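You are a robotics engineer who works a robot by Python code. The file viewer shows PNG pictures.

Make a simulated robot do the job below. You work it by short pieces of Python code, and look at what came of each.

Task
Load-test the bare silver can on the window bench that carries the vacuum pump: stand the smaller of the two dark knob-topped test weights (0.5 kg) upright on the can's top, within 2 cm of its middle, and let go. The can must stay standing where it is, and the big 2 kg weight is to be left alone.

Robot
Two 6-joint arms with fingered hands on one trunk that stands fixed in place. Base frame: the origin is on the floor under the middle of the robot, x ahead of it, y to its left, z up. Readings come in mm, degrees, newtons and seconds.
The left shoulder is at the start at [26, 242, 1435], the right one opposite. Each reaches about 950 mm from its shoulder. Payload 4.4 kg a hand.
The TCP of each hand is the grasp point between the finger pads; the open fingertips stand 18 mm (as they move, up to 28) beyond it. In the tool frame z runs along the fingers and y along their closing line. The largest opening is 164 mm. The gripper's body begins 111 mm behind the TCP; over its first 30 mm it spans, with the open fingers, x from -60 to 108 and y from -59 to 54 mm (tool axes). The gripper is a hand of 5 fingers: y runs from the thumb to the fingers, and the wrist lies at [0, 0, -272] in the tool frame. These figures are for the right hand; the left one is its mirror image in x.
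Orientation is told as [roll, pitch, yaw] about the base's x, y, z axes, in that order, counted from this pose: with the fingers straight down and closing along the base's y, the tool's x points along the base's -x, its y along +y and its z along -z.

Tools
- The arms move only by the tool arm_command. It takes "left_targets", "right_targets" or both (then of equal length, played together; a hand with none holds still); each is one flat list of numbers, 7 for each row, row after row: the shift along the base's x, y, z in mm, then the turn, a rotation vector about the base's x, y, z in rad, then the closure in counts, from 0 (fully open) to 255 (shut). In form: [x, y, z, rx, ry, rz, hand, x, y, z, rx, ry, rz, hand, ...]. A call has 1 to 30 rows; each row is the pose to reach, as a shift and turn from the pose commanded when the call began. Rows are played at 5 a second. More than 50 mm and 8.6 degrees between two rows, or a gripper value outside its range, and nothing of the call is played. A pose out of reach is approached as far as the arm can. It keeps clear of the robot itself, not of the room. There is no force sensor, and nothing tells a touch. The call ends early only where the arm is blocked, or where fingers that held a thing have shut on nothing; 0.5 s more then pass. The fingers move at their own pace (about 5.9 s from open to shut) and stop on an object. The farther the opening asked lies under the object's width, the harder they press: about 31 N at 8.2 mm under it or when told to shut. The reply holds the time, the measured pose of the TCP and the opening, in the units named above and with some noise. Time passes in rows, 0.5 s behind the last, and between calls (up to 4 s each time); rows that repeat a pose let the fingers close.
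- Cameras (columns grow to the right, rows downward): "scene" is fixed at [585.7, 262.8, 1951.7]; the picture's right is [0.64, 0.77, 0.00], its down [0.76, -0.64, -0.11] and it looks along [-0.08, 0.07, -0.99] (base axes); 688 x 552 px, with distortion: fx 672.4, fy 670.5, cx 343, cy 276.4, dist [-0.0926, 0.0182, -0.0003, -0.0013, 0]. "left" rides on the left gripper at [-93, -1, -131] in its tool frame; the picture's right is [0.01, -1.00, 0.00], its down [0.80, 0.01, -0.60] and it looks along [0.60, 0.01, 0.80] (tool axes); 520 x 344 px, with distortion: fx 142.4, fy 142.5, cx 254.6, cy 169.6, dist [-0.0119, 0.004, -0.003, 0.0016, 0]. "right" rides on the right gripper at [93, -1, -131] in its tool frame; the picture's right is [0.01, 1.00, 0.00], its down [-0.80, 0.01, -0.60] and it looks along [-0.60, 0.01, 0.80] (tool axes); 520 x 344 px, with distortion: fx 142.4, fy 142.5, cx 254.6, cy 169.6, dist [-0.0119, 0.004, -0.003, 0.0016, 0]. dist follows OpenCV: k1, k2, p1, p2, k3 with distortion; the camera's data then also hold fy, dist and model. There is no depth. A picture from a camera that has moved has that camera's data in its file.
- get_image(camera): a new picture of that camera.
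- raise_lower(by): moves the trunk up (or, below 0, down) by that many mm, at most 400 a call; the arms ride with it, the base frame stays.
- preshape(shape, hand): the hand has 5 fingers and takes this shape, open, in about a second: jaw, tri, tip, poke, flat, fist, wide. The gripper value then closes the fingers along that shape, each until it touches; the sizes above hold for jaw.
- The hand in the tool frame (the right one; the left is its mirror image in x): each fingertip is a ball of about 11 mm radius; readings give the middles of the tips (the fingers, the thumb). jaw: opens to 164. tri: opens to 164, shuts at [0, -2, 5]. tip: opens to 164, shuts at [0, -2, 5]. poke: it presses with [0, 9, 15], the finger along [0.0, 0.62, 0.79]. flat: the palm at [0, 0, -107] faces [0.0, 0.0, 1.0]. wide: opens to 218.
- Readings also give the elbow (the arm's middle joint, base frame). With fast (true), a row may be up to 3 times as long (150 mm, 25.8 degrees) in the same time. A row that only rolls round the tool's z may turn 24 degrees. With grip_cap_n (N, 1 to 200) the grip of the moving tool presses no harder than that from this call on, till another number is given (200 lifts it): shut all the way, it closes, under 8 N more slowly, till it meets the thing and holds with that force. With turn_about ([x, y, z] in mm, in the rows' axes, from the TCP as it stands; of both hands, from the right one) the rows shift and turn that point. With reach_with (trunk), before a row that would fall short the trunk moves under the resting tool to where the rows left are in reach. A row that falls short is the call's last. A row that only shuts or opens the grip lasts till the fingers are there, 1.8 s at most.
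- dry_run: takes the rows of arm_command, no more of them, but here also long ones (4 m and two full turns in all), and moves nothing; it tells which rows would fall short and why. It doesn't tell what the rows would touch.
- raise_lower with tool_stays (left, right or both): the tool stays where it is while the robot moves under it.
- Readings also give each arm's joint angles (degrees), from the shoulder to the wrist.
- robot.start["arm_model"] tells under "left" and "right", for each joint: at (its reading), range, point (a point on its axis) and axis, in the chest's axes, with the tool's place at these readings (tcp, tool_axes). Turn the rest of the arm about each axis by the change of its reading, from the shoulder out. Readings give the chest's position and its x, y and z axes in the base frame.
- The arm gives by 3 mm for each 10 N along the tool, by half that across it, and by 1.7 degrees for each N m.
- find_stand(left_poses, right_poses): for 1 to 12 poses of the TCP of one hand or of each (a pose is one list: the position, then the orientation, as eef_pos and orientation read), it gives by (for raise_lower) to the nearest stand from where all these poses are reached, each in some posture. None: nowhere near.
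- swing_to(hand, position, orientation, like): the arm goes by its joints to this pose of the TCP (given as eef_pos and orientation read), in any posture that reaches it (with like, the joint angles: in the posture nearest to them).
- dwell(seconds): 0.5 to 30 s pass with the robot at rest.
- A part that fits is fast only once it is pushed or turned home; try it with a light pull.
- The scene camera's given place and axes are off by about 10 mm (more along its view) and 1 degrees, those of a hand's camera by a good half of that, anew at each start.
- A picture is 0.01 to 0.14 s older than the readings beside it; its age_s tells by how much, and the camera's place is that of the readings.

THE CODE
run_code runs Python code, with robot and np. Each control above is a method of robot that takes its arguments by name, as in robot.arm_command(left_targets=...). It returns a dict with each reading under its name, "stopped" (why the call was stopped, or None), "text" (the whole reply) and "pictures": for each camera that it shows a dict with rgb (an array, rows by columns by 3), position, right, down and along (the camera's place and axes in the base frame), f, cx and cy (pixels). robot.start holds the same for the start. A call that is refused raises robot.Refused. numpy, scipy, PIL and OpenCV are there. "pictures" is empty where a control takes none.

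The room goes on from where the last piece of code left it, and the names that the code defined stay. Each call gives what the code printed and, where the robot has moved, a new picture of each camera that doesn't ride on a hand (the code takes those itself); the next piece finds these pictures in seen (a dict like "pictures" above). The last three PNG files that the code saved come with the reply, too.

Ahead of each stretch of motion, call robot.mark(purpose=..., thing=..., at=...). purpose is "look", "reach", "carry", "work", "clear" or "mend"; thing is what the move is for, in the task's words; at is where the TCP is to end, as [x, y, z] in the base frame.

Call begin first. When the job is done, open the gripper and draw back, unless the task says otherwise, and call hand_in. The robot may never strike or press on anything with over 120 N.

Request:
begin()

```text
The code runs in /workdir/runs/start0.
clock: 0.0
left_eef_pos: [354.0, 391.7, 1198.9]
left_orientation: [-0.1, 0.1, 0.0]
left_width: 164.1
left_shape: jaw
left_fingertips: [[-43.3, 93.7, 5.8], [-14.0, 92.3, 5.4], [14.1, 93.2, 5.7], [43.0, 93.1, 5.7], [0.4, -97.1, 3.2]]
left_joint angles: [15.4, 76.9, 0.0, 128.1, -90.6, 109.1, -45.8]
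left_elbow: [103.7, 581.3, 1369.6]
right_eef_pos: [661.7, -241.1, 1101.3]
right_orientation: [-0.2, 0.2, 0.0]
right_width: 164.0
right_shape: jaw
right_fingertips: [[42.5, 93.2, 6.7], [14.5, 92.6, 7.1], [-13.8, 93.2, 7.0], [-43.3, 93.1, 7.1], [-0.1, -96.2, 3.9]]
right_joint angles: [55.3, 15.5, 0.0, 60.1, 17.8, -113.6, -81.2]
right_elbow: [346.0, -281.4, 1269.4]
trunk travel left (down, up): [-686.0, 55.0]
chest position: [9.3, 3.4, 1433.7]
chest axes: [[1.0, 0.0, -0.007], [0.0, 1.0, -0.002], [0.007, 0.002, 1.0]]
at 0 s; pictures: scene
```

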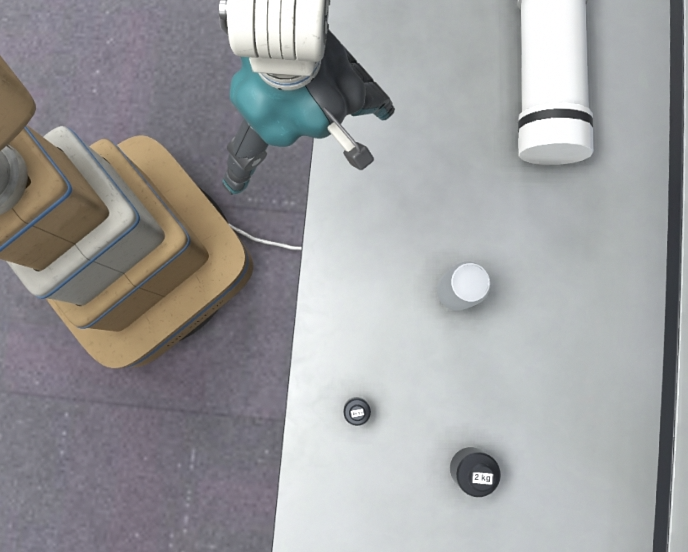

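```python
from PIL import Image
import cv2, json
s=robot.start
print({k:v for k,v in s.items() if k not in ('pictures','text')})
P={}
for c in ('scene','left','right'):
    r=robot.get_image(camera=c)
    p=r['pictures'][c]; P[c]=p
    print(c,{k:v for k,v in p.items() if k!='rgb'})
    im=Image.fromarray(p['rgb']); im=im.resize((im.width*2,im.height*2),Image.LANCZOS); im.save(c+'.png')
```

```text
{'stopped': None, 'clock': 0.0, 'left_eef_pos': [354.0, 391.7, 1198.9], 'left_orientation': [-0.1, 0.1, 0.0], 'left_width': 164.1, 'left_shape': 'jaw', 'left_fingertips': [[-43.3, 93.7, 5.8], [-14.0, 92.3, 5.4], [14.1, 93.2, 5.7], [43.0, 93.1, 5.7], [0.4, -97.1, 3.2]], 'left_joint angles': [15.4, 76.9, 0.0, 128.1, -90.6, 109.1, -45.8], 'left_elbow': [103.7, 581.3, 1369.6], 'right_eef_pos': [661.7, -241.1, 1101.3], 'right_orientation': [-0.2, 0.2, 0.0], 'right_width': 164.0, 'right_shape': 'jaw', 'right_fingertips': [[42.5, 93.2, 6.7], [14.5, 92.6, 7.1], [-13.8, 93.2, 7.0], [-43.3, 93.1, 7.1], [-0.1, -96.2, 3.9]], 'right_joint angles': [55.3, 15.5, 0.0, 60.1, 17.8, -113.6, -81.2], 'right_elbow': [346.0, -281.4, 1269.4], 'trunk travel left (down, up)': [-686.0, 55.0], 'chest position': [9.3, 3.4, 1433.7], 'chest axes': [[1.0, 0.0, -0.007], [0.0, 1.0, -0.002], [0.007, 0.002, 1.0]], 'arm_model': {'left': {'at': [15.41, 76.94, 0.0, 128.07, -90.63, 109.07, -45.81], 'range': [[-66.0, 170.0], [-23.0, 147.0], [0.0, 0.0], [2.0, 144.0], [-164.0, 164.0], [-115.0, 115.0], [-172.0, 172.0]], 'point': [[11.1, 167.6, 1.5], [16.7, 239.3, 2.4], [31.1, 342.1, -19.4], [94.2, 579.6, -62.4], [186.2, 532.7, -27.8], [335.9, 386.2, 45.7], [336.4, 386.4, -9.3]], 'axis': [[0.0018, -0.9547, -0.2974], [0.9625, -0.079, 0.2597], [0.0, 0.0, 0.0], [0.2354, -0.2332, -0.9435], [-0.6744, 0.6599, -0.3314], [0.6972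, 0.7168, 0.0084], [-0.0094, -0.0026, 1.0]], 'slides': [False, False, False, False, False, False, False], 'tcp': [338.4, 386.9, -226.3], 'tool_axes': [[-1.0, 0.0003, -0.0094], [0.0002, 1.0, 0.0026], [0.0094, 0.0026, -1.0]]}, 'right': {'at': [55.32, 15.52, 0.0, 60.11, 17.76, -113.63, -81.19], 'range': [[-66.0, 170.0], [-23.0, 147.0], [0.0, 0.0], [2.0, 144.0], [-164.0, 164.0], [-115.0, 115.0], [-172.0, 172.0]], 'point': [[11.1, -173.3, 0.8], [28.5, -242.6, 9.5], [116.1, -257.3, -48.5], [337.8, -284.3, -159.6], [445.2, -277.1, -143.3], [645.1, -246.0, -51.9], [645.7, -245.9, -106.9]], 'axis': [[-0.0018, -0.9559, 0.2936], [-0.564, -0.2415, -0.7897], [0.0, 0.0, 0.0], [0.0222, -0.9604, 0.2778], [0.9004, 0.14, 0.4119], [0.1537, -0.9881, -0.0001], [0.012, 0.002, -0.9999]], 'slides': [False, False, False, False, False, False, False], 'tcp': [648.3, -245.5, -323.8], 'tool_axes': [[-0.9999, -0.0005, -0.012], [-0.0006, 1.0, 0.002], [0.012, 0.002, -0.9999]]}}}
scene {'position': array([ 585.7,  262.8, 1951.7]), 'right': array([0.642 , 0.7667, 0.    ]), 'down': array([ 0.7622, -0.6382, -0.1083]), 'along': array([-0.083 ,  0.0695, -0.9941]), 'f': 672.4, 'cx': 343.0, 'cy': 276.4, 'fy': 670.5, 'dist': array([-0.0926,  0.0182, -0.0003, -0.0013,  0.    ]), 'model': 'radial', 'age_s': 0.035}
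left {'position': array([ 446.3,  390. , 1330.5]), 'right': array([-0.012 , -0.9999,  0.0011]), 'down': array([-0.7982,  0.0102,  0.6024]), 'along': array([-0.6024,  0.0063, -0.7982]), 'f': 142.4, 'cx': 254.6, 'cy': 169.6, 'fy': 142.5, 'dist': array([-0.0119,  0.004 , -0.003 ,  0.0016,  0.    ]), 'model': 'radial', 'age_s': 0.043}
right {'position': array([ 568.9, -240.9, 1232.2]), 'right': array([-1.350e-02,  9.999e-01, -9.000e-04]), 'down': array([0.8016, 0.0114, 0.5977]), 'along': array([ 0.5977,  0.0073, -0.8017]), 'f': 142.4, 'cx': 254.6, 'cy': 169.6, 'fy': 142.5, 'dist': array([-0.0119,  0.004 , -0.003 ,  0.0016,  0.    ]), 'model': 'radial', 'age_s': 0.019}
at 0 s; pictures: scene.png, left.png, right.png
```

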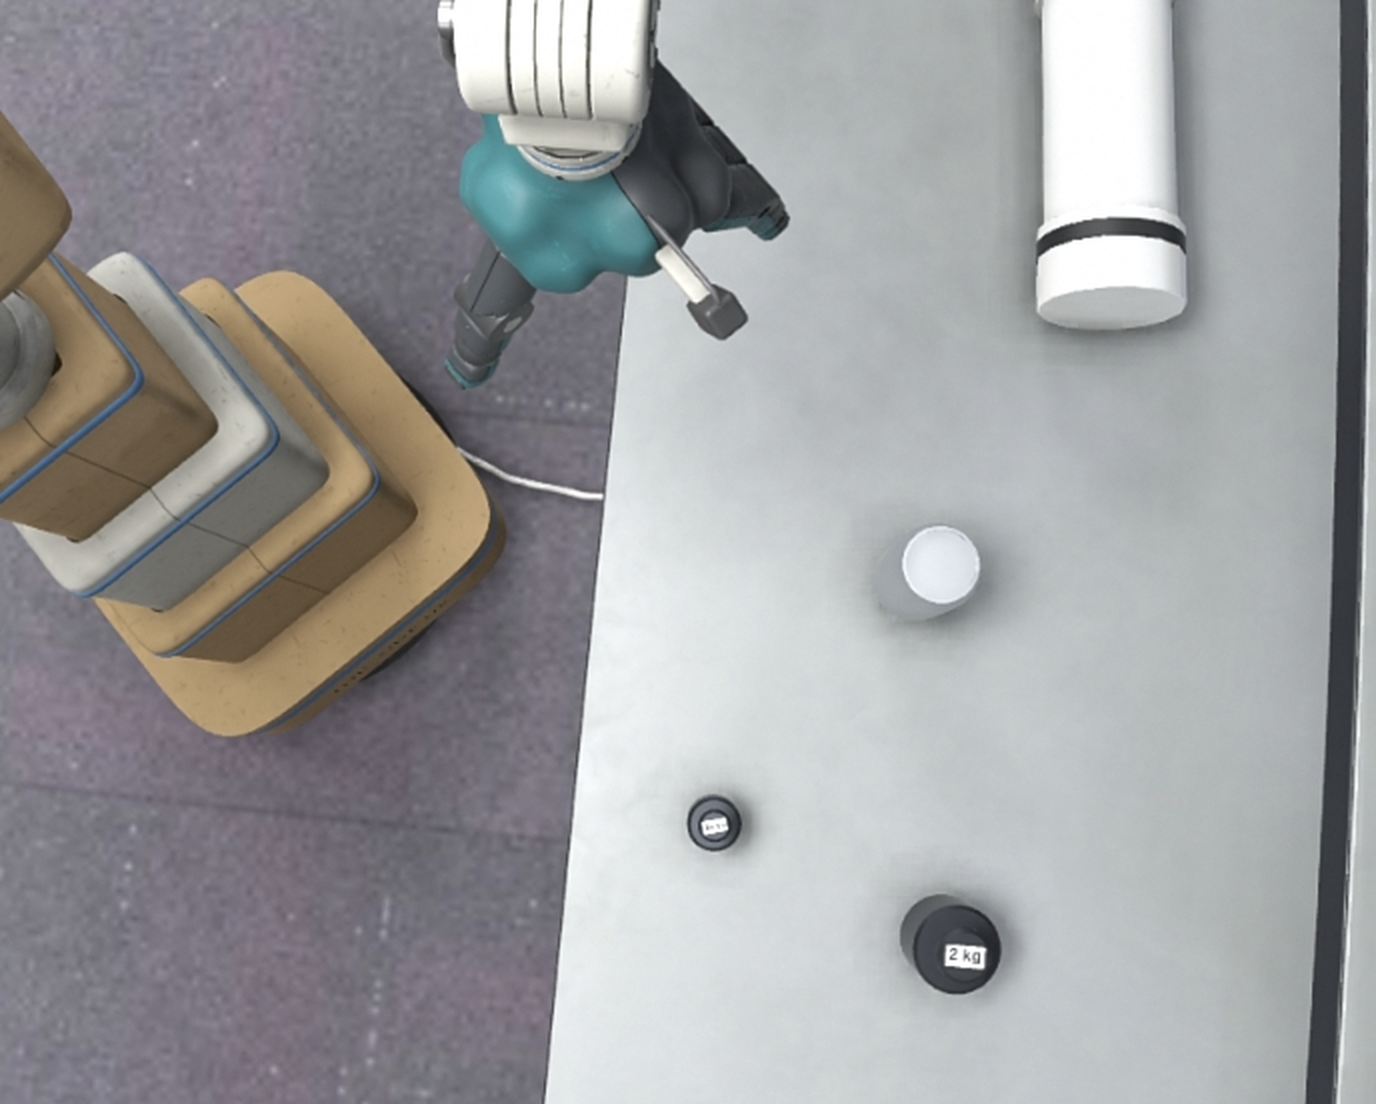

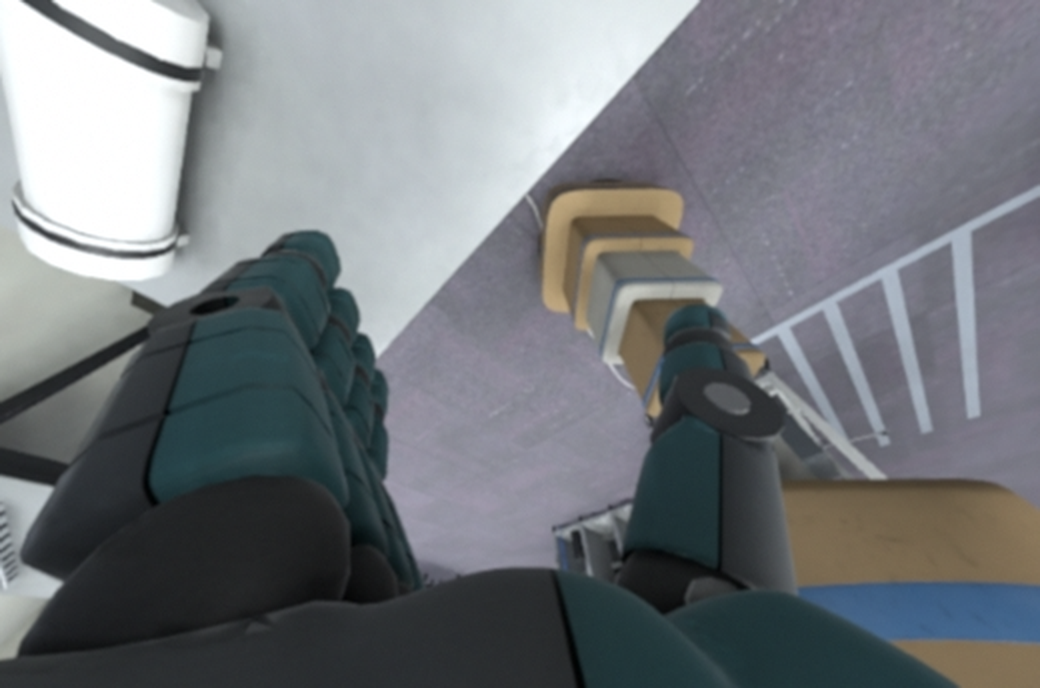

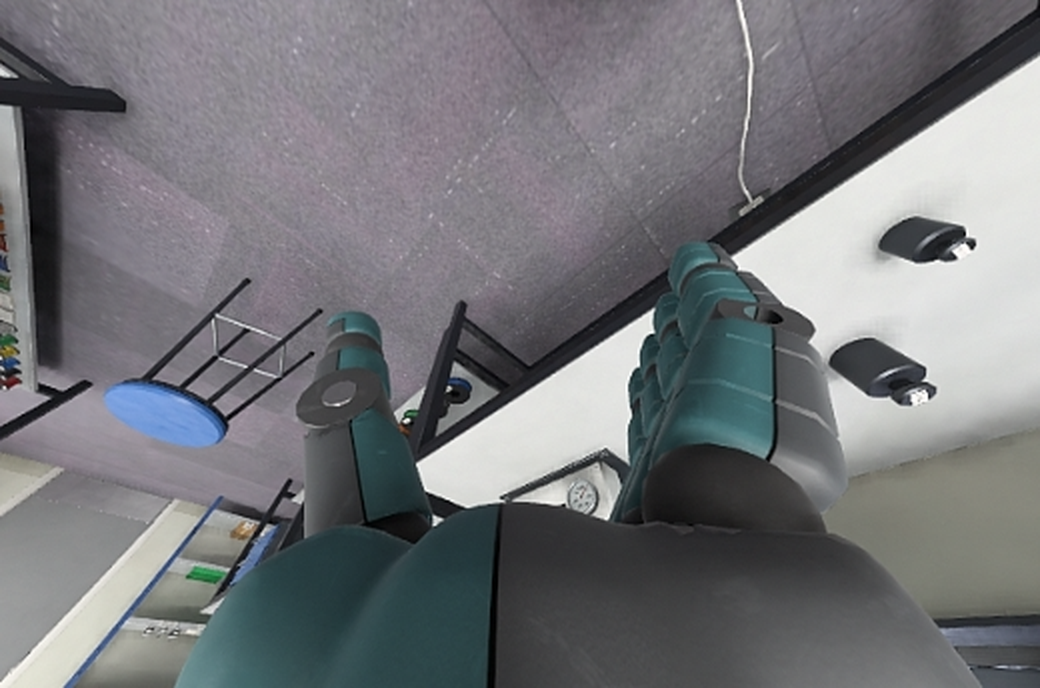

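```python
def Kd(p):
    return np.array([[p['f'],0,p['cx']],[0,p.get('fy',p['f']),p['cy']],[0,0,1.]]), np.array(p['dist'],float)
def ray(p,u,v):
    K,d=Kd(p)
    x,y=cv2.undistortPointsIter(np.array([[[u,v]]],float),K,d,None,None,(3,100,1e-10))[0,0]
    r=p['right']*x+p['down']*y+p['along']; return np.array(p['position'],float), r/np.linalg.norm(r)
def proj(p,X):
    X=np.atleast_2d(np.array(X,float))-p['position']
    c=np.stack([X@p['right'],X@p['down'],X@p['along']],1)
    K,d=Kd(p)
    return cv2.projectPoints(c,np.zeros(3),np.zeros(3),K,d)[0][:,0]
def tri(*rs):
    A=np.zeros((3,3));b=np.zeros(3)
    for o,d in rs:
        M=np.eye(3)-np.outer(d,d);A+=M;b+=M@o
    X=np.linalg.solve(A,b)
    return X,[np.linalg.norm(np.cross(X-o,d)) for o,d in rs]
def onz(p,u,v,z):
    o,d=ray(p,u,v); return o+d*(z-o[2])/d[2]
def crop(p,x0,y0,x1,y1,k,name=None):
    im=Image.fromarray(p['rgb'][y0:y1,x0:x1]).resize(((x1-x0)*k,(y1-y0)*k),Image.BICUBIC)
    if name: im.save(name)
    return im
def avg(c,n=6):
    L=[robot.get_image(camera=c)['pictures'][c] for i in range(n)]
    p=dict(L[0]); p['rgb']=np.mean([q['rgb'].astype(float) for q in L],0).round().astype(np.uint8)
    for k in ('position','right','down','along'): p[k]=np.mean([q[k] for q in L],0)
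    return p
S0=avg('scene');R0=avg('right');L0=avg('left')
crop(R0,400,90,500,220,8,'a.png');crop(S0,330,380,520,510,6,'b.png');crop(S0,420,245,510,325,10,'c.png')
```

```text
at 0 s; pictures: a.png, b.png, c.png
```

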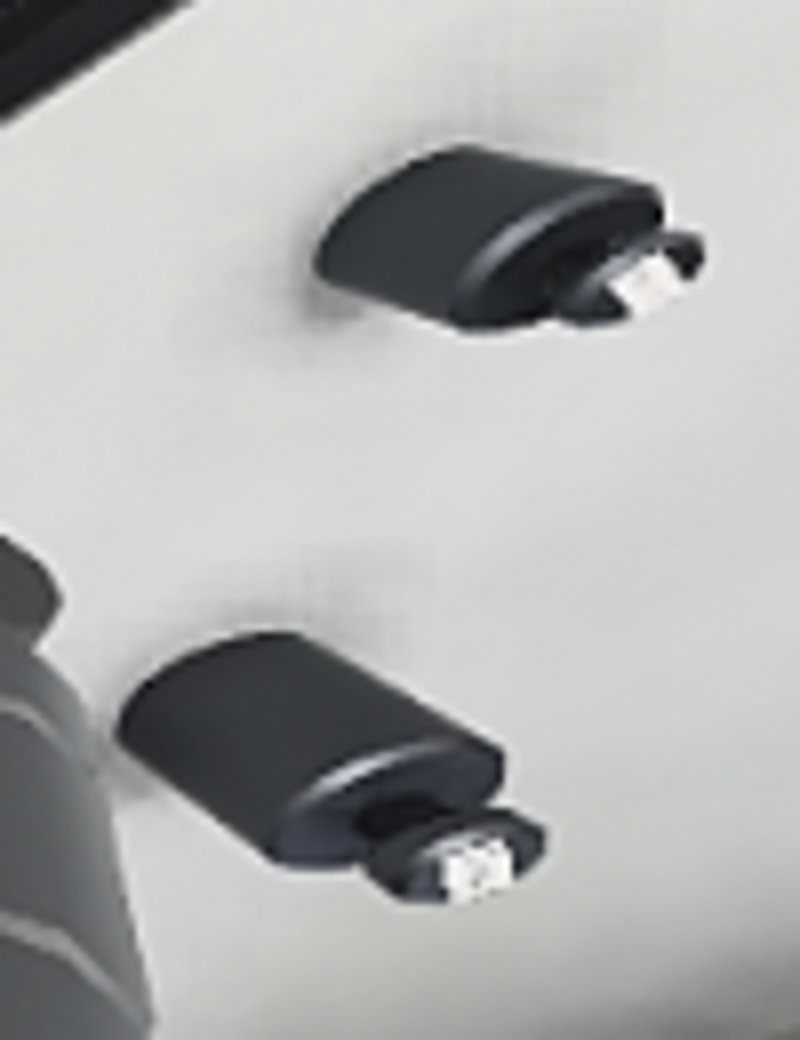

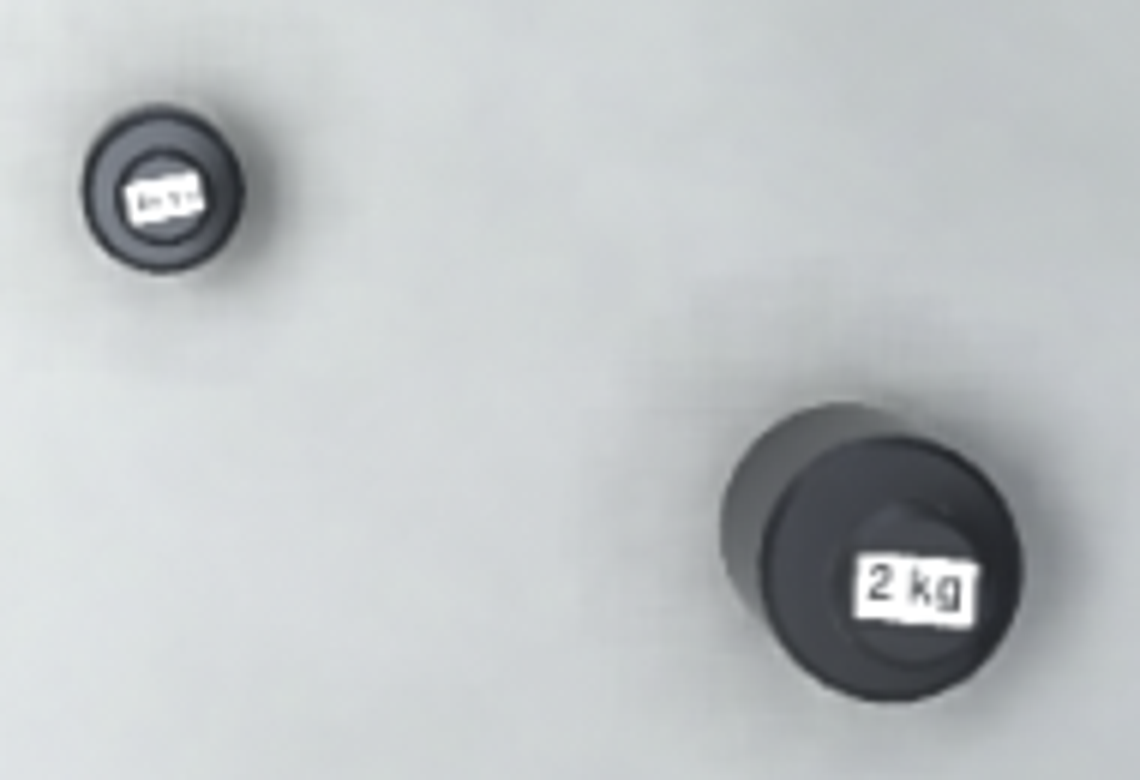

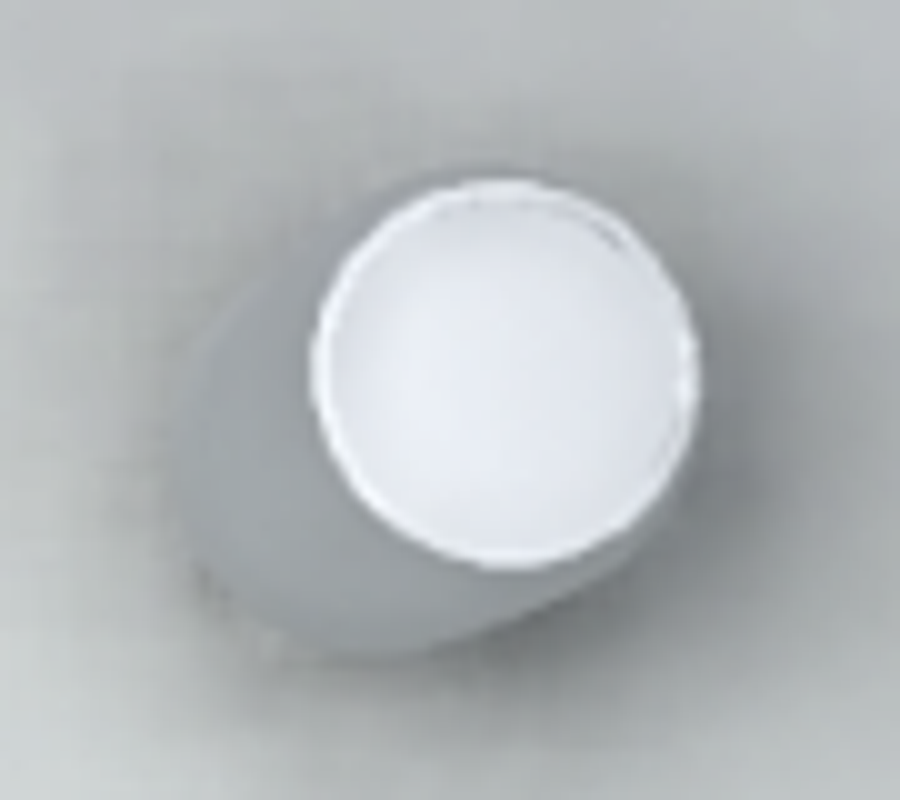

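```python
def px(x0,y0,k,u,v): return (x0+(u+.5)/k-.5, y0+(v+.5)/k-.5)
w1=tri(ray(S0,*px(330,380,6,164,197)),ray(R0,*px(400,90,8,645,282)));print(w1)
w2=tri(ray(S0,*px(330,380,6,915,590)),ray(R0,*px(400,90,8,476,868)));print(w2)
for z in (820,850,870,900,920):
    print(z,'scene edge',onz(S0,313,140,z).round(),onz(S0,273,550,z).round())
    a,b=onz(S0,313,140,z)[:2],onz(S0,273,550,z)[:2]; n=np.array([-(b-a)[1],(b-a)[0]]);n/=np.linalg.norm(n)
    print('  left',[( (onz(L0,u/2,v/2,z)[:2]-a)@n).round() for u,v in ((698,3),(528,195),(380,355))],' right',[((onz(R0,u/2,v/2,z)[:2]-a)@n).round() for u,v in ((1038,56),(735,257),(420,461))])
    print('  can base',onz(S0,*px(420,245,10,375,455),z).round())
for z in (950,1000,1020,1050):
    print(z,onz(S0,*px(420,245,10,505,374),z).round(), np.linalg.norm(onz(S0,*px(420,245,10,310,374),z)-onz(S0,*px(420,245,10,700,374),z)))
z=w1[0][2]-20
print(np.linalg.norm(onz(S0,*px(330,380,6,82,189),z)-onz(S0,*px(330,380,6,246,189),z)))
```

```text
(array([667.99914299, 219.08972495, 945.05863398]), [np.float64(2.548828404469478), np.float64(2.548828404469348)])
(array([850.41921048, 298.22699369, 979.48957107]), [np.float64(4.042534682897056), np.float64(4.042534682896959)])
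820 scene edge [274. 456. 820.] [766. -38. 820.]
  left [np.float64(-5.0), np.float64(-11.0), np.float64(-10.0)]  right [np.float64(57.0), np.float64(62.0), np.float64(64.0)]
  can base [633. 475. 820.]
850 scene edge [283. 450. 850.] [761. -30. 850.]
  left [np.float64(-3.0), np.float64(-8.0), np.float64(-7.0)]  right [np.float64(30.0), np.float64(35.0), np.float64(36.0)]
  can base [632. 470. 850.]
870 scene edge [288. 447. 870.] [758. -25. 870.]
  left [np.float64(-1.0), np.float64(-6.0), np.float64(-5.0)]  right [np.float64(12.0), np.float64(17.0), np.float64(18.0)]
  can base [631. 466. 870.]
900 scene edge [296. 442. 900.] [753. -17. 900.]
  left [np.float64(1.0), np.float64(-4.0), np.float64(-3.0)]  right [np.float64(-15.0), np.float64(-10.0), np.float64(-9.0)]
  can base [630. 460. 900.]
920 scene edge [302. 438. 920.] [750. -11. 920.]
  left [np.float64(3.0), np.float64(-2.0), np.float64(-1.0)]  right [np.float64(-33.0), np.float64(-29.0), np.float64(-28.0)]
  can base [629. 456. 920.]
950 [631. 474. 950.] 59.067390823162675
1000 [ 629.  463. 1000.] 56.119033489471775
1020 [ 628.  459. 1020.] 54.93969055599557
1050 [ 627.  453. 1050.] 53.17067615578107
41.25062114362821
at 0 s; pictures: none, as the robot has not moved
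```

```python
from scipy.spatial.transform import Rotation as Rot
from PIL import ImageDraw
R00=np.diag([-1.,1,-1])
def Rtool(o): return Rot.from_euler('xyz',o,degrees=True).as_matrix()@R00
def tips(r,h='left'): return np.array(r[h+'_eef_pos'])+np.array(r[h+'_fingertips'])@Rtool(r[h+'_orientation']).T
def over(p,box,k,sets,name):
    x0,y0,x1,y1=box; im=crop(p,*box,k); d=ImageDraw.Draw(im)
    for X,col,rr in sets:
        for u,v in proj(p,X):
            a,b=(u-x0+.5)*k-.5,(v-y0+.5)*k-.5; d.ellipse([a-rr,b-rr,a+rr,b+rr],outline=col)
    im.save(name)
over(S0,(200,60,420,210),5,[(tips(s),'red',48),([L0['position']],'yellow',6)],'a.png')
print(robot.find_stand(left_poses=[[668,219,920,0,0,0],[668,219,1080,0,0,0],[630,463,1040,0,0,0],[630,463,1150,0,0,0]])['text'])
p0=np.array(s['left_eef_pos'])
rows=[]
for X in ([580,265,1110],[668,219,1010],[668,219,920],[668,219,1080],[630,463,1080],[630,463,1040],[630,463,1150]):
    rows+=list(np.array(X)-p0)+[0,0,0,100]
print(robot.dry_run(left_targets=[float(x) for x in rows])['text'])
```

```text
by: None
left hand would fall short: row 1, 2, 3, 4, 5, 6, 7 (row 1: joint 5 at its end (1 is at the shoulder); short by 262.0 mm and 0.0 degrees; another posture of the arm reaches the last pose; with reach_with the robot looks for a place from which the rows are in reach)
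left fingertips at the last pose, as now bent (base frame): [[670.0, 555.0, 1147.0], [641.0, 555.0, 1147.0], [613.0, 555.0, 1147.0], [584.0, 555.0, 1147.0], [627.0, 365.0, 1150.0]]
at 0 s; pictures: scene, a.png
```

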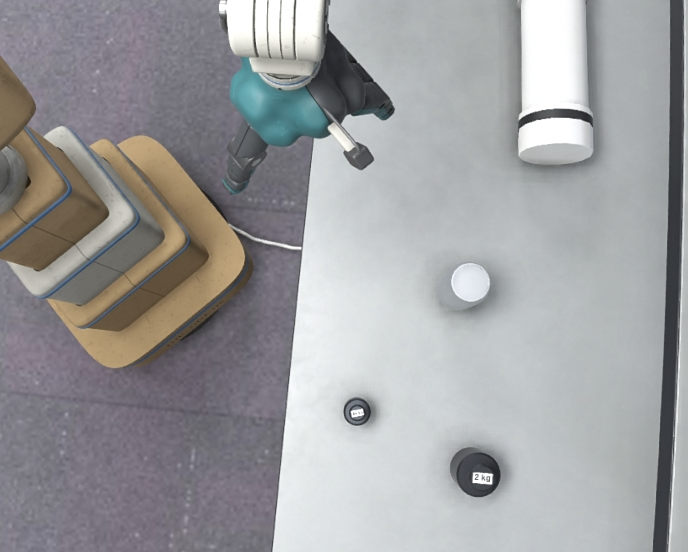

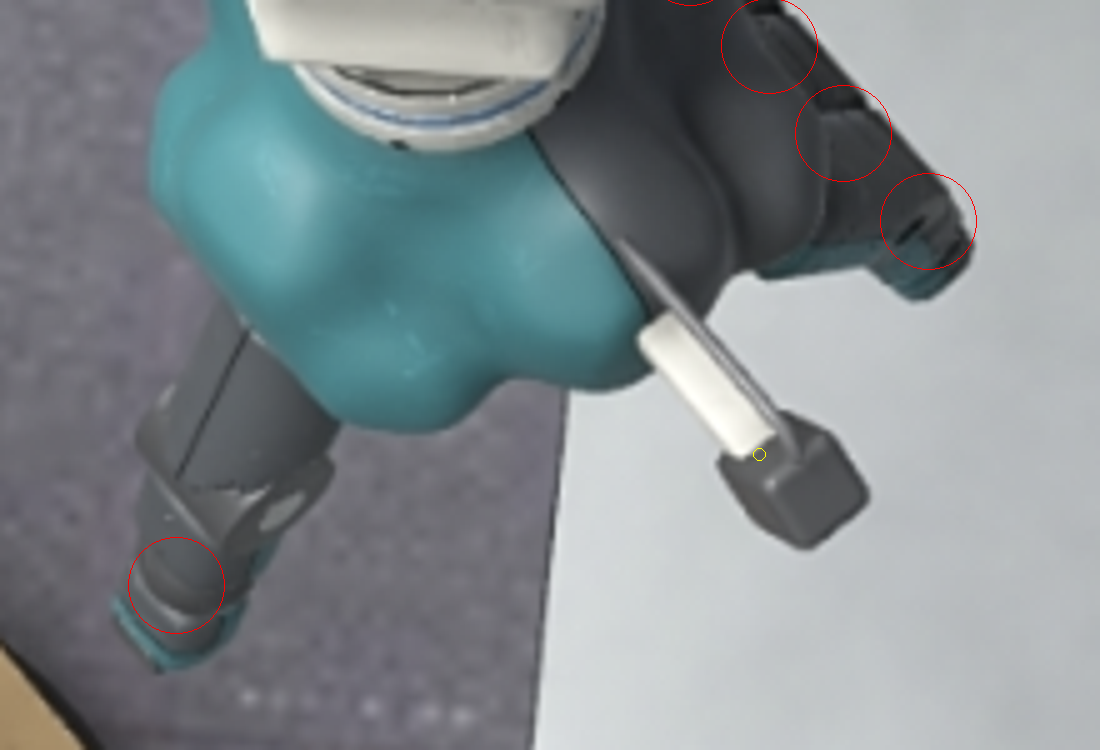

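```python
from scipy.optimize import least_squares
AM=s['arm_model']
def fk(q,h='left',chest=None,ax=None,full=False):
    m=AM[h]; R=np.eye(3);t=np.zeros(3);pts=[]
    for i in range(7):
        a=np.array(m['axis'][i]);p=np.array(m['point'][i])
        pts.append(R@p+t)
        if np.linalg.norm(a)<.5: continue
        Ri=Rot.from_rotvec(a/np.linalg.norm(a)*np.radians(q[i]-m['at'][i])).as_matrix()
        t=R@(p-Ri@p)+t;R=R@Ri
    C=np.array(s['chest axes'] if ax is None else ax).T; c=np.array(s['chest position'] if chest is None else chest)
    X=C@(R@np.array(m['tcp'])+t)+c; RR=C@R@np.array(m['tool_axes']).T
    if full: return X,RR,[C@p+c for p in pts]
    return X,RR
print(fk(s['left_joint angles']))
def ik(X,R,q0,h='left',dz=0):
    ch=np.array(s['chest position'])+[0,0,dz]
    def f(v):
        x,r=fk([v[0],v[1],0,*v[2:]],h,ch)
        return np.r_[x-np.array([0,0,7.])-X,300*Rot.from_matrix(r@R.T).as_rotvec()]
    o=least_squares(f,np.delete(np.array(q0,float),2))
    return np.insert(o.x,2,0),np.linalg.norm(o.fun)
for dz in (50,0,-60,-120):
  for o in ([0,0,0],[0,-15,0]):
    print('dz',dz,o); q=s['left_joint angles']
    for X in ([354,392,1199+dz],[470,330,1130],[580,265,1080],[668,219,1010],[668,219,920],[668,219,1060],[630,463,1070],[630,463,1040],[630,463,1120]):
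        q1,e=ik(np.array(X,float),Rtool(o),q,dz=dz); print('  ',X,q1.round(),round(e,1))
        if e<1:q=q1
```

```text
(array([ 345.80832688,  389.55449496, 1204.09311832]), array([[-1.00006706e+00,  8.34577426e-04,  1.58154662e-03],
       [ 8.96238981e-04,  1.00000506e+00,  5.60083485e-05],
       [-1.58227288e-03,  5.54250274e-05, -1.00007281e+00]]))
dz 50 [0, 0, 0]
   [354, 392, 1249] [ 17.  74.   0. 126. -92. 112. -47.] 0.0
   [470, 330, 1130] [  26.   29.    0.  107. -143.  129.  -71.] 0.0
   [580, 265, 1080] [  38.   15.    0.   80. -163.  117.  -81.] 0.0
   [668, 219, 1010] [  55.   10.    0.   38. -167.   91.  -84.] 0.0
   [668, 219, 920] [  61.    8.    0.   10. -166.   69.  -87.] 9.9
   [668, 219, 1060] [  55.   11.    0.   47. -166.  100.  -82.] 0.0
   [630, 463, 1070] [  48.   34.    0.   46. -152.   99.  -99.] 0.0
   [630, 463, 1040] [  48.   32.    0.   42. -153.   94. -100.] 0.0
   [630, 463, 1120] [  50.   36.    0.   51. -150.  105.  -98.] 0.0
dz 50 [0, -15, 0]
   [354, 392, 1249] [ -3. 110.   0. 136. -89.  64. -42.] 15.1
   [470, 330, 1130] [  16.   33.    0.  120. -144.  116.  -68.] 0.0
   [580, 265, 1080] [  28.   14.    0.   97. -166.  108.  -80.] 0.0
   [668, 219, 1010] [  39.    8.    0.   67. -172.   89.  -82.] 0.0
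   [668, 219, 920] [  38.    6.    0.   52. -173.   74.  -83.] 0.0
   [668, 219, 1060] [  41.    9.    0.   72. -171.   96.  -81.] 0.0
   [630, 463, 1070] [  33.   37.    0.   71. -145.   91.  -92.] 0.0
   [630, 463, 1040] [  32.   35.    0.   68. -146.   87.  -93.] 0.0
   [630, 463, 1120] [  36.   40.    0.   74. -142.   97.  -90.] 0.0
dz 0 [0, 0, 0]
   [354, 392, 1199] [ 17.  74.   0. 126. -92. 112. -47.] 0.0
   [470, 330, 1130] [  31.   33.    0.  108. -136.  133.  -65.] 0.0
   [580, 265, 1080] [  42.   17.    0.   83. -160.  123.  -79.] 0.0
   [668, 219, 1010] [  55.   11.    0.   47. -166.  100.  -82.] 0.0
   [668, 219, 920] [  57.    9.    0.   27. -167.   82.  -85.] 0.0
   [668, 219, 1060] [  57.   12.    0.   52. -165.  107.  -81.] 0.0
   [630, 463, 1070] [  50.   36.    0.   51. -150.  105.  -98.] 0.0
   [630, 463, 1040] [  49.   34.    0.   48. -151.  101.  -99.] 0.0
   [630, 463, 1120] [  53.   38.    0.   54. -149.  110.  -97.] 0.0
dz 0 [0, -15, 0]
   [354, 392, 1199] [ -3. 110.   0. 136. -89.  64. -42.] 15.1
   [470, 330, 1130] [  22.   38.    0.  122. -136.  120.  -62.] 0.0
   [580, 265, 1080] [  32.   17.    0.  100. -162.  115.  -78.] 0.0
   [668, 219, 1010] [  41.    9.    0.   72. -171.   96.  -81.] 0.0
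   [668, 219, 920] [  38.    7.    0.   61. -173.   83.  -82.] 0.0
   [668, 219, 1060] [  43.   11.    0.   76. -169.  103.  -80.] 0.0
   [630, 463, 1070] [  36.   40.    0.   74. -142.   97.  -90.] 0.0
   [630, 463, 1040] [  34.   38.    0.   72. -144.   93.  -91.] 0.0
   [630, 463, 1120] [  39.   43.    0.   76. -140.  102.  -88.] 0.0
dz -60 [0, 0, 0]
   [354, 392, 1139] [ 17.  74.   0. 126. -92. 112. -47.] 0.0
   [470, 330, 1130] [  37.   37.    0.  109. -127.  138.  -59.] 0.0
   [580, 265, 1080] [  47.   19.    0.   85. -156.  129.  -76.] 0.0
   [668, 219, 1010] [  57.   12.    0.   53. -165.  108.  -81.] 0.0
   [668, 219, 920] [  55.   10.    0.   42. -167.   95.  -83.] 0.0
   [668, 219, 1060] [  60.   14.    0.   55. -163.  114.  -80.] 0.0
   [630, 463, 1070] [  53.   38.    0.   54. -149.  111.  -96.] 0.0
   [630, 463, 1040] [  51.   37.    0.   53. -150.  108.  -97.] 0.0
   [630, 463, 1120] [  57.   40.    0.   55. -148.  116.  -96.] 0.0
dz -60 [0, -15, 0]
   [354, 392, 1139] [ -3. 110.   0. 136. -89.  64. -42.] 15.1
   [470, 330, 1130] [  29.   44.    0.  123. -125.  124.  -55.] 0.0
   [580, 265, 1080] [  38.   20.    0.  102. -158.  122.  -74.] 0.0
   [668, 219, 1010] [  44.   11.    0.   77. -169.  104.  -80.] 0.0
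   [668, 219, 920] [  39.    8.    0.   69. -172.   92.  -81.] 0.0
   [668, 219, 1060] [  48.   13.    0.   79. -167.  110.  -78.] 0.0
   [630, 463, 1070] [  39.   43.    0.   77. -139.  103.  -88.] 0.0
   [630, 463, 1040] [  37.   41.    0.   76. -140.  100.  -89.] 0.0
   [630, 463, 1120] [  43.   45.    0.   77. -137.  107.  -87.] 0.0
dz -120 [0, 0, 0]
   [354, 392, 1079] [ 17.  74.   0. 126. -92. 112. -47.] 0.0
   [470, 330, 1130] [  44.   40.    0.  107. -118.  142.  -53.] 0.0
   [580, 265, 1080] [  52.   22.    0.   85. -151.  135.  -73.] 0.0
   [668, 219, 1010] [  61.   14.    0.   56. -163.  115.  -80.] 0.0
   [668, 219, 920] [  56.   12.    0.   50. -166.  104.  -82.] 0.0
   [668, 219, 1060] [  65.   16.    0.   56. -161.  119.  -79.] 0.0
   [630, 463, 1070] [  58.   40.    0.   55. -148.  117.  -96.] 0.0
   [630, 463, 1040] [  55.   39.    0.   55. -148.  114.  -96.] 0.0
   [630, 463, 1120] [  63.   41.    0.   53. -148.  121.  -97.] 0.0
dz -120 [0, -15, 0]
   [354, 392, 1079] [ -3. 110.   0. 136. -89.  64. -42.] 15.1
   [470, 330, 1130] [  37.   49.    0.  122. -116.  128.  -49.] 0.0
   [580, 265, 1080] [  44.   23.    0.  102. -152.  128.  -70.] 0.0
   [668, 219, 1010] [  49.   13.    0.   79. -166.  111.  -78.] 0.0
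   [668, 219, 920] [  42.   10.    0.   75. -170.  100.  -80.] 0.0
   [668, 219, 1060] [  53.   15.    0.   80. -164.  116.  -77.] 0.0
   [630, 463, 1070] [  44.   46.    0.   77. -137.  108.  -86.] 0.0
   [630, 463, 1040] [  42.   44.    0.   77. -138.  106.  -87.] 0.0
   [630, 463, 1120] [  49.   48.    0.   77. -135.  113.  -86.] 0.0
at 0 s; pictures: none, as the robot has not moved
```

```python
off=np.array(s['left_eef_pos'])-fk(s['left_joint angles'])[0];print(off, np.array(s['right_eef_pos'])-fk(s['right_joint angles'],'right')[0])
for o in ([0,0,0],[-4,0,0],[-6,0,0],[-6,-5,0],[-8,-5,0],[-8,-8,0],[-10,-10,0],[6,0,0]):
    print(o); q=[55,11,0,47,-160,100,-82]
    for X in ([668,219,1010],[668,219,920],[668,219,1060],[630,463,1040],[630,463,1130]):
        q1,e=ik(np.array(X,float),Rtool(o),q); print('  ',X,q1.round(),round(e,1), robot.find_stand(left_poses=[X+o])['text'])
```

```text
[ 8.19167312  2.14550504 -5.19311832] [ 6.42365552  1.29874462 -4.23673905]
[0, 0, 0]
   [668, 219, 1010] [  55.   11.    0.   47. -166.  100.  -82.] 0.0 by: -100.0
   [668, 219, 920] [  57.    9.    0.   27. -167.   82.  -85.] 0.0 by: -200.0
   [668, 219, 1060] [  57.   12.    0.   52. -165.  107.  -81.] 0.0 by: None
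   [630, 463, 1040] [  49.   34.    0.   48. -151.  101.  -99.] 0.0 by: -100.0
   [630, 463, 1130] [  53.   38.    0.   54. -149.  111.  -96.] 0.0 by: 0.0
[-4, 0, 0]
   [668, 219, 1010] [  54.   13.    0.   47. -161.   99.  -83.] 0.0 by: -100.0
   [668, 219, 920] [  57.   11.    0.   27. -162.   82.  -87.] 0.0 by: -200.0
   [668, 219, 1060] [  56.   14.    0.   52. -160.  106.  -81.] 0.0 by: None
   [630, 463, 1040] [  50.   36.    0.   45. -147.  100. -100.] 0.0 by: None
   [630, 463, 1130] [  54.   39.    0.   51. -145.  110.  -97.] 0.0 by: None
[-6, 0, 0]
   [668, 219, 1010] [  54.   13.    0.   46. -159.   99.  -83.] 0.0 by: -100.0
   [668, 219, 920] [  57.   11.    0.   26. -160.   82.  -88.] 0.0 by: -200.0
   [668, 219, 1060] [  56.   15.    0.   52. -157.  106.  -81.] 0.0 by: None
   [630, 463, 1040] [  50.   36.    0.   43. -145.  100. -101.] 0.0 by: None
   [630, 463, 1130] [  54.   40.    0.   49. -143.  110.  -98.] 0.0 by: None
[-6, -5, 0]
   [668, 219, 1010] [  49.   13.    0.   57. -160.   99.  -82.] 0.0 by: -100.0
   [668, 219, 920] [  48.   11.    0.   43. -161.   84.  -86.] 0.0 by: -200.0
   [668, 219, 1060] [  51.   15.    0.   61. -158.  105.  -80.] 0.0 by: -100.0
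   [630, 463, 1040] [  44.   38.    0.   53. -141.   98.  -98.] 0.0 by: -100.0
   [630, 463, 1130] [  49.   42.    0.   58. -138.  108.  -95.] 0.0 by: 0.0
[-8, -5, 0]
   [668, 219, 1010] [  49.   14.    0.   57. -157.   98.  -83.] 0.0 by: -100.0
   [668, 219, 920] [  48.   12.    0.   42. -159.   84.  -87.] 0.0 by: -200.0
   [668, 219, 1060] [  51.   15.    0.   61. -155.  104.  -80.] 0.0 by: -100.0
   [630, 463, 1040] [  45.   38.    0.   51. -139.   98.  -99.] 0.0 by: -100.0
   [630, 463, 1130] [  49.   42.    0.   57. -136.  107.  -95.] 0.0 by: 0.0
[-8, -8, 0]
   [668, 219, 1010] [  46.   14.    0.   62. -157.   97.  -82.] 0.0 by: -100.0
   [668, 219, 920] [  44.   12.    0.   49. -159.   84.  -86.] 0.0 by: -200.0
   [668, 219, 1060] [  48.   15.    0.   66. -156.  104.  -80.] 0.0 by: -100.0
   [630, 463, 1040] [  42.   39.    0.   57. -137.   96.  -98.] 0.0 by: -100.0
   [630, 463, 1130] [  46.   44.    0.   62. -134.  106.  -94.] 0.0 by: 0.0
[-10, -10, 0]
   [668, 219, 1010] [  44.   15.    0.   64. -155.   96.  -82.] 0.0 by: -100.0
   [668, 219, 920] [  42.   12.    0.   52. -157.   83.  -87.] 0.0 by: -200.0
   [668, 219, 1060] [  46.   16.    0.   69. -153.  102.  -80.] 0.0 by: -100.0
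   [630, 463, 1040] [  40.   40.    0.   58. -133.   95.  -98.] 0.0 by: -100.0
   [630, 463, 1130] [  45.   45.    0.   63. -130.  104.  -94.] 0.0 by: 0.0
[6, 0, 0]
   [668, 219, 1010] [  56.    8.    0.   46. -174.  100.  -81.] 0.0 by: -100.0
   [668, 219, 920] [  59.    7.    0.   24. -174.   82.  -82.] 0.0 by: -200.0
   [668, 219, 1060] [  58.    9.    0.   51. -173.  107.  -81.] 0.0 by: None
   [630, 463, 1040] [  48.   32.    0.   53. -158.  103.  -97.] 0.0 by: -100.0
   [630, 463, 1130] [  52.   36.    0.   58. -156.  113.  -96.] 0.0 by: 0.0
at 0 s; pictures: scene
```

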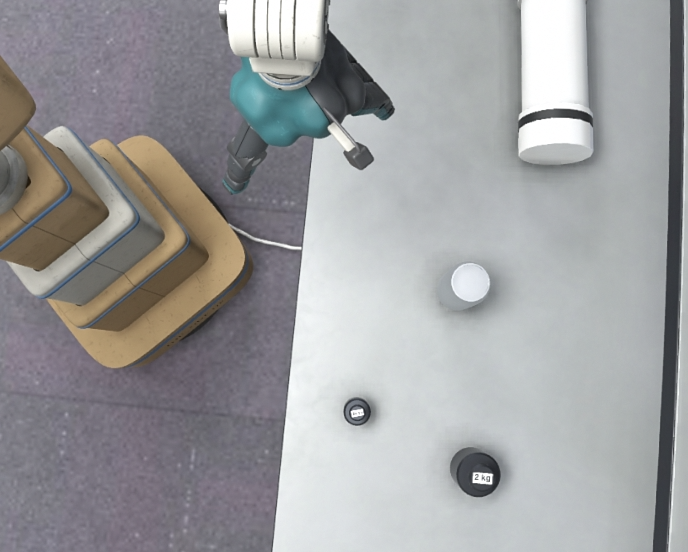

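```python
Rg=Rot.from_euler('xyz',[-6,-4,0],degrees=True).as_matrix()@Rot.from_euler('z',-45,degrees=True).as_matrix()@R00
def eul(R): return Rot.from_matrix(R@R00.T).as_euler('xyz',degrees=True)
print(eul(Rg))
def ik(X,R,q0,h='left'):
    def f(v):
        x,r=fk([v[0],v[1],0,*v[2:]],h)
        return np.r_[x+off-X,300*Rot.from_matrix(r@R.T).as_rotvec()]
    o=least_squares(f,np.delete(np.array(q0,float),2))
    return np.insert(o.x,2,0),np.linalg.norm(o.fun)
q0=np.array(s['left_joint angles']);Rs=Rtool(s['left_orientation'])
qh,_=ik(np.array([668,219,1015.]),Rg,[49,13,0,57,-160,99,-127]);print(qh)
def camat(X,R):
    p=dict(L0);Rl=Rs.T
    p['position']=X+R@Rl@(L0['position']-p0)
    for k in ('right','down','along'): p[k]=R@Rl@L0[k]
    return p
N=16;path=[]
for i in range(1,N+1):
    t=i/N; q=q0+(qh-q0)*t; q[5]=min(111,q[5]+8*np.sin(np.pi*t))
    X,R=fk(q);X=X+off;path.append((X,R));c=camat(X,R)
    print(i,X.round(),eul(R).round(),q.round(),proj(c,[[668,219,945],[630,463,1005],[630,463,880]]).round().tolist())
def mkrows(path,X0,R0,g):
    g=np.broadcast_to(g,len(path));rows=[]
    for (X,R),gg in zip(path,g): rows+=list(np.array(X)-X0)+list(Rot.from_matrix(R@R0.T).as_rotvec())+[gg]
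    return [float(x) for x in rows]
rest=[(np.array(X,float),Rg) for X in ([668,219,915],[668,219,1060],[630,463,1075],[630,463,1035],[630,463,1140])]
print(robot.dry_run(left_targets=mkrows(path+rest,p0,Rs,120))['text'])
```

```text
[ -1.40929696  -7.06862227 -45.12266827]
[  48.33740264   12.9754156     0.           58.57839631 -159.54989712
  100.69485128 -126.63879919]
1 [ 385.  399. 1197.] [-1. -3. -1.] [ 17.  73.   0. 124. -95. 110. -51.] [[372.0, -106.0], [195.0, -82.0], [216.0, -24.0]]
2 [ 414.  405. 1193.] [-2. -5. -2.] [ 20.  69.   0. 119. -99. 111. -56.] [[355.0, -55.0], [202.0, -30.0], [218.0, 8.0]]
3 [ 444.  408. 1188.] [-3. -7. -3.] [  22.   65.    0.  115. -104.  111.  -61.] [[342.0, -16.0], [205.0, 10.0], [218.0, 35.0]]
4 [ 472.  410. 1181.] [-4. -9. -4.] [  24.   61.    0.  111. -108.  111.  -66.] [[333.0, 9.0], [207.0, 39.0], [218.0, 56.0]]
5 [ 497.  410. 1173.] [ -5. -10.  -6.] [  26.   57.    0.  106. -112.  111.  -71.] [[328.0, 27.0], [207.0, 61.0], [218.0, 72.0]]
6 [ 521.  408. 1162.] [ -5. -11.  -7.] [  28.   53.    0.  102. -116.  111.  -76.] [[325.0, 40.0], [207.0, 79.0], [217.0, 86.0]]
7 [ 542.  403. 1149.] [ -5. -11.  -9.] [  30.   49.    0.   98. -121.  111.  -81.] [[322.0, 49.0], [204.0, 95.0], [215.0, 97.0]]
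8 [ 561.  395. 1135.] [ -6. -11. -12.] [  32.   45.    0.   93. -125.  111.  -86.] [[319.0, 56.0], [201.0, 110.0], [213.0, 107.0]]
9 [ 578.  384. 1120.] [ -6. -11. -14.] [  34.   41.    0.   89. -129.  111.  -91.] [[316.0, 61.0], [196.0, 124.0], [209.0, 116.0]]
10 [ 592.  370. 1104.] [ -6. -10. -17.] [  36.   37.    0.   85. -134.  111.  -96.] [[311.0, 64.0], [189.0, 139.0], [205.0, 126.0]]
11 [ 608.  352. 1088.] [ -6. -10. -21.] [  38.   33.    0.   80. -138.  110. -101.] [[304.0, 72.0], [183.0, 158.0], [201.0, 138.0]]
12 [ 625.  330. 1073.] [ -5. -10. -25.] [  40.   29.    0.   76. -142.  108. -106.] [[295.0, 83.0], [178.0, 179.0], [198.0, 153.0]]
13 [ 639.  306. 1057.] [ -5.  -9. -29.] [  42.   25.    0.   72. -147.  107. -111.] [[286.0, 95.0], [174.0, 200.0], [196.0, 167.0]]
14 [ 651.  279. 1043.] [ -4.  -9. -34.] [  44.   21.    0.   67. -151.  105. -117.] [[275.0, 110.0], [173.0, 221.0], [195.0, 182.0]]
15 [ 661.  250. 1028.] [ -3.  -8. -39.] [  46.   17.    0.   63. -155.  103. -122.] [[264.0, 126.0], [174.0, 240.0], [196.0, 196.0]]
16 [ 668.  219. 1015.] [ -1.  -7. -45.] [  48.   13.    0.   59. -160.  101. -127.] [[253.0, 144.0], [179.0, 257.0], [200.0, 209.0]]
every row is in reach
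left fingertips at the last pose, as now bent (base frame): [[723.0, 497.0, 1140.0], [703.0, 517.0, 1137.0], [683.0, 537.0, 1133.0], [663.0, 557.0, 1130.0], [558.0, 394.0, 1142.0]]
at 0 s; pictures: scene
```

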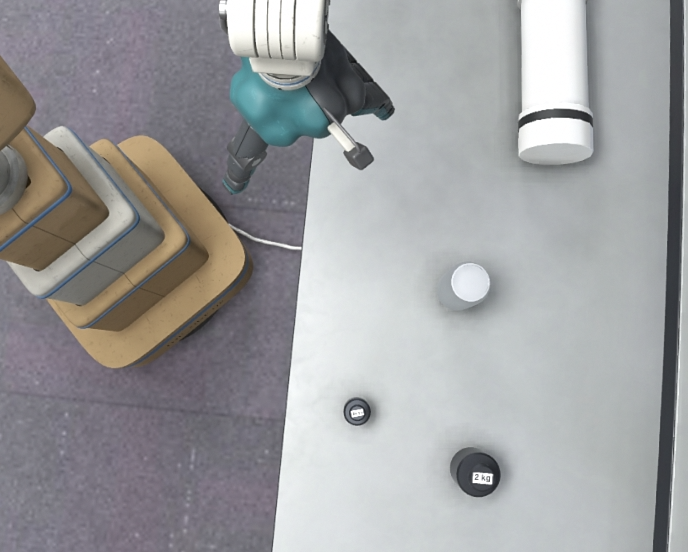

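```python
robot.mark(purpose='reach',thing='small 0.5 kg test weight',at=[668,219,920])
cmd=[p0.copy(),Rs.copy()]
def go(path,g,**kw):
    r=robot.arm_command(left_targets=mkrows(path,cmd[0],cmd[1],g),**kw)
    cmd[0]=np.array(path[-1][0],float);cmd[1]=path[-1][1]
    print({k:r[k] for k in ('stopped','clock','left_eef_pos','left_orientation','left_width','left_fingertips','left_joint angles','chest position')}); print('cmd',cmd[0].round(1),eul(cmd[1]).round(1))
    if r['stopped']: print(r['text'])
    return r
r1=go(path[:7],np.linspace(8,56,7))
L1=avg('left');crop(L1,0,0,520,344,2,'a.png');crop(L1,160,20,360,140,6,'b.png')
```

```text
{'stopped': None, 'clock': 2.7, 'left_eef_pos': [539.9, 400.8, 1152.2], 'left_orientation': [-5.4, -11.0, -9.5], 'left_width': 127.0, 'left_fingertips': [[-43.1, 74.6, 7.0], [-14.6, 75.4, 7.2], [14.2, 74.6, 7.3], [43.3, 75.0, 7.1], [-0.3, -77.7, 3.0]], 'left_joint angles': [29.6, 49.6, 0.0, 98.6, -120.1, 111.0, -80.7], 'chest position': [10.6, 2.9, 1433.8]}
cmd [ 542.1  403.  1149.5] [ -5.4 -11.3  -9.3]
at 3 s; pictures: scene, a.png, b.png
```

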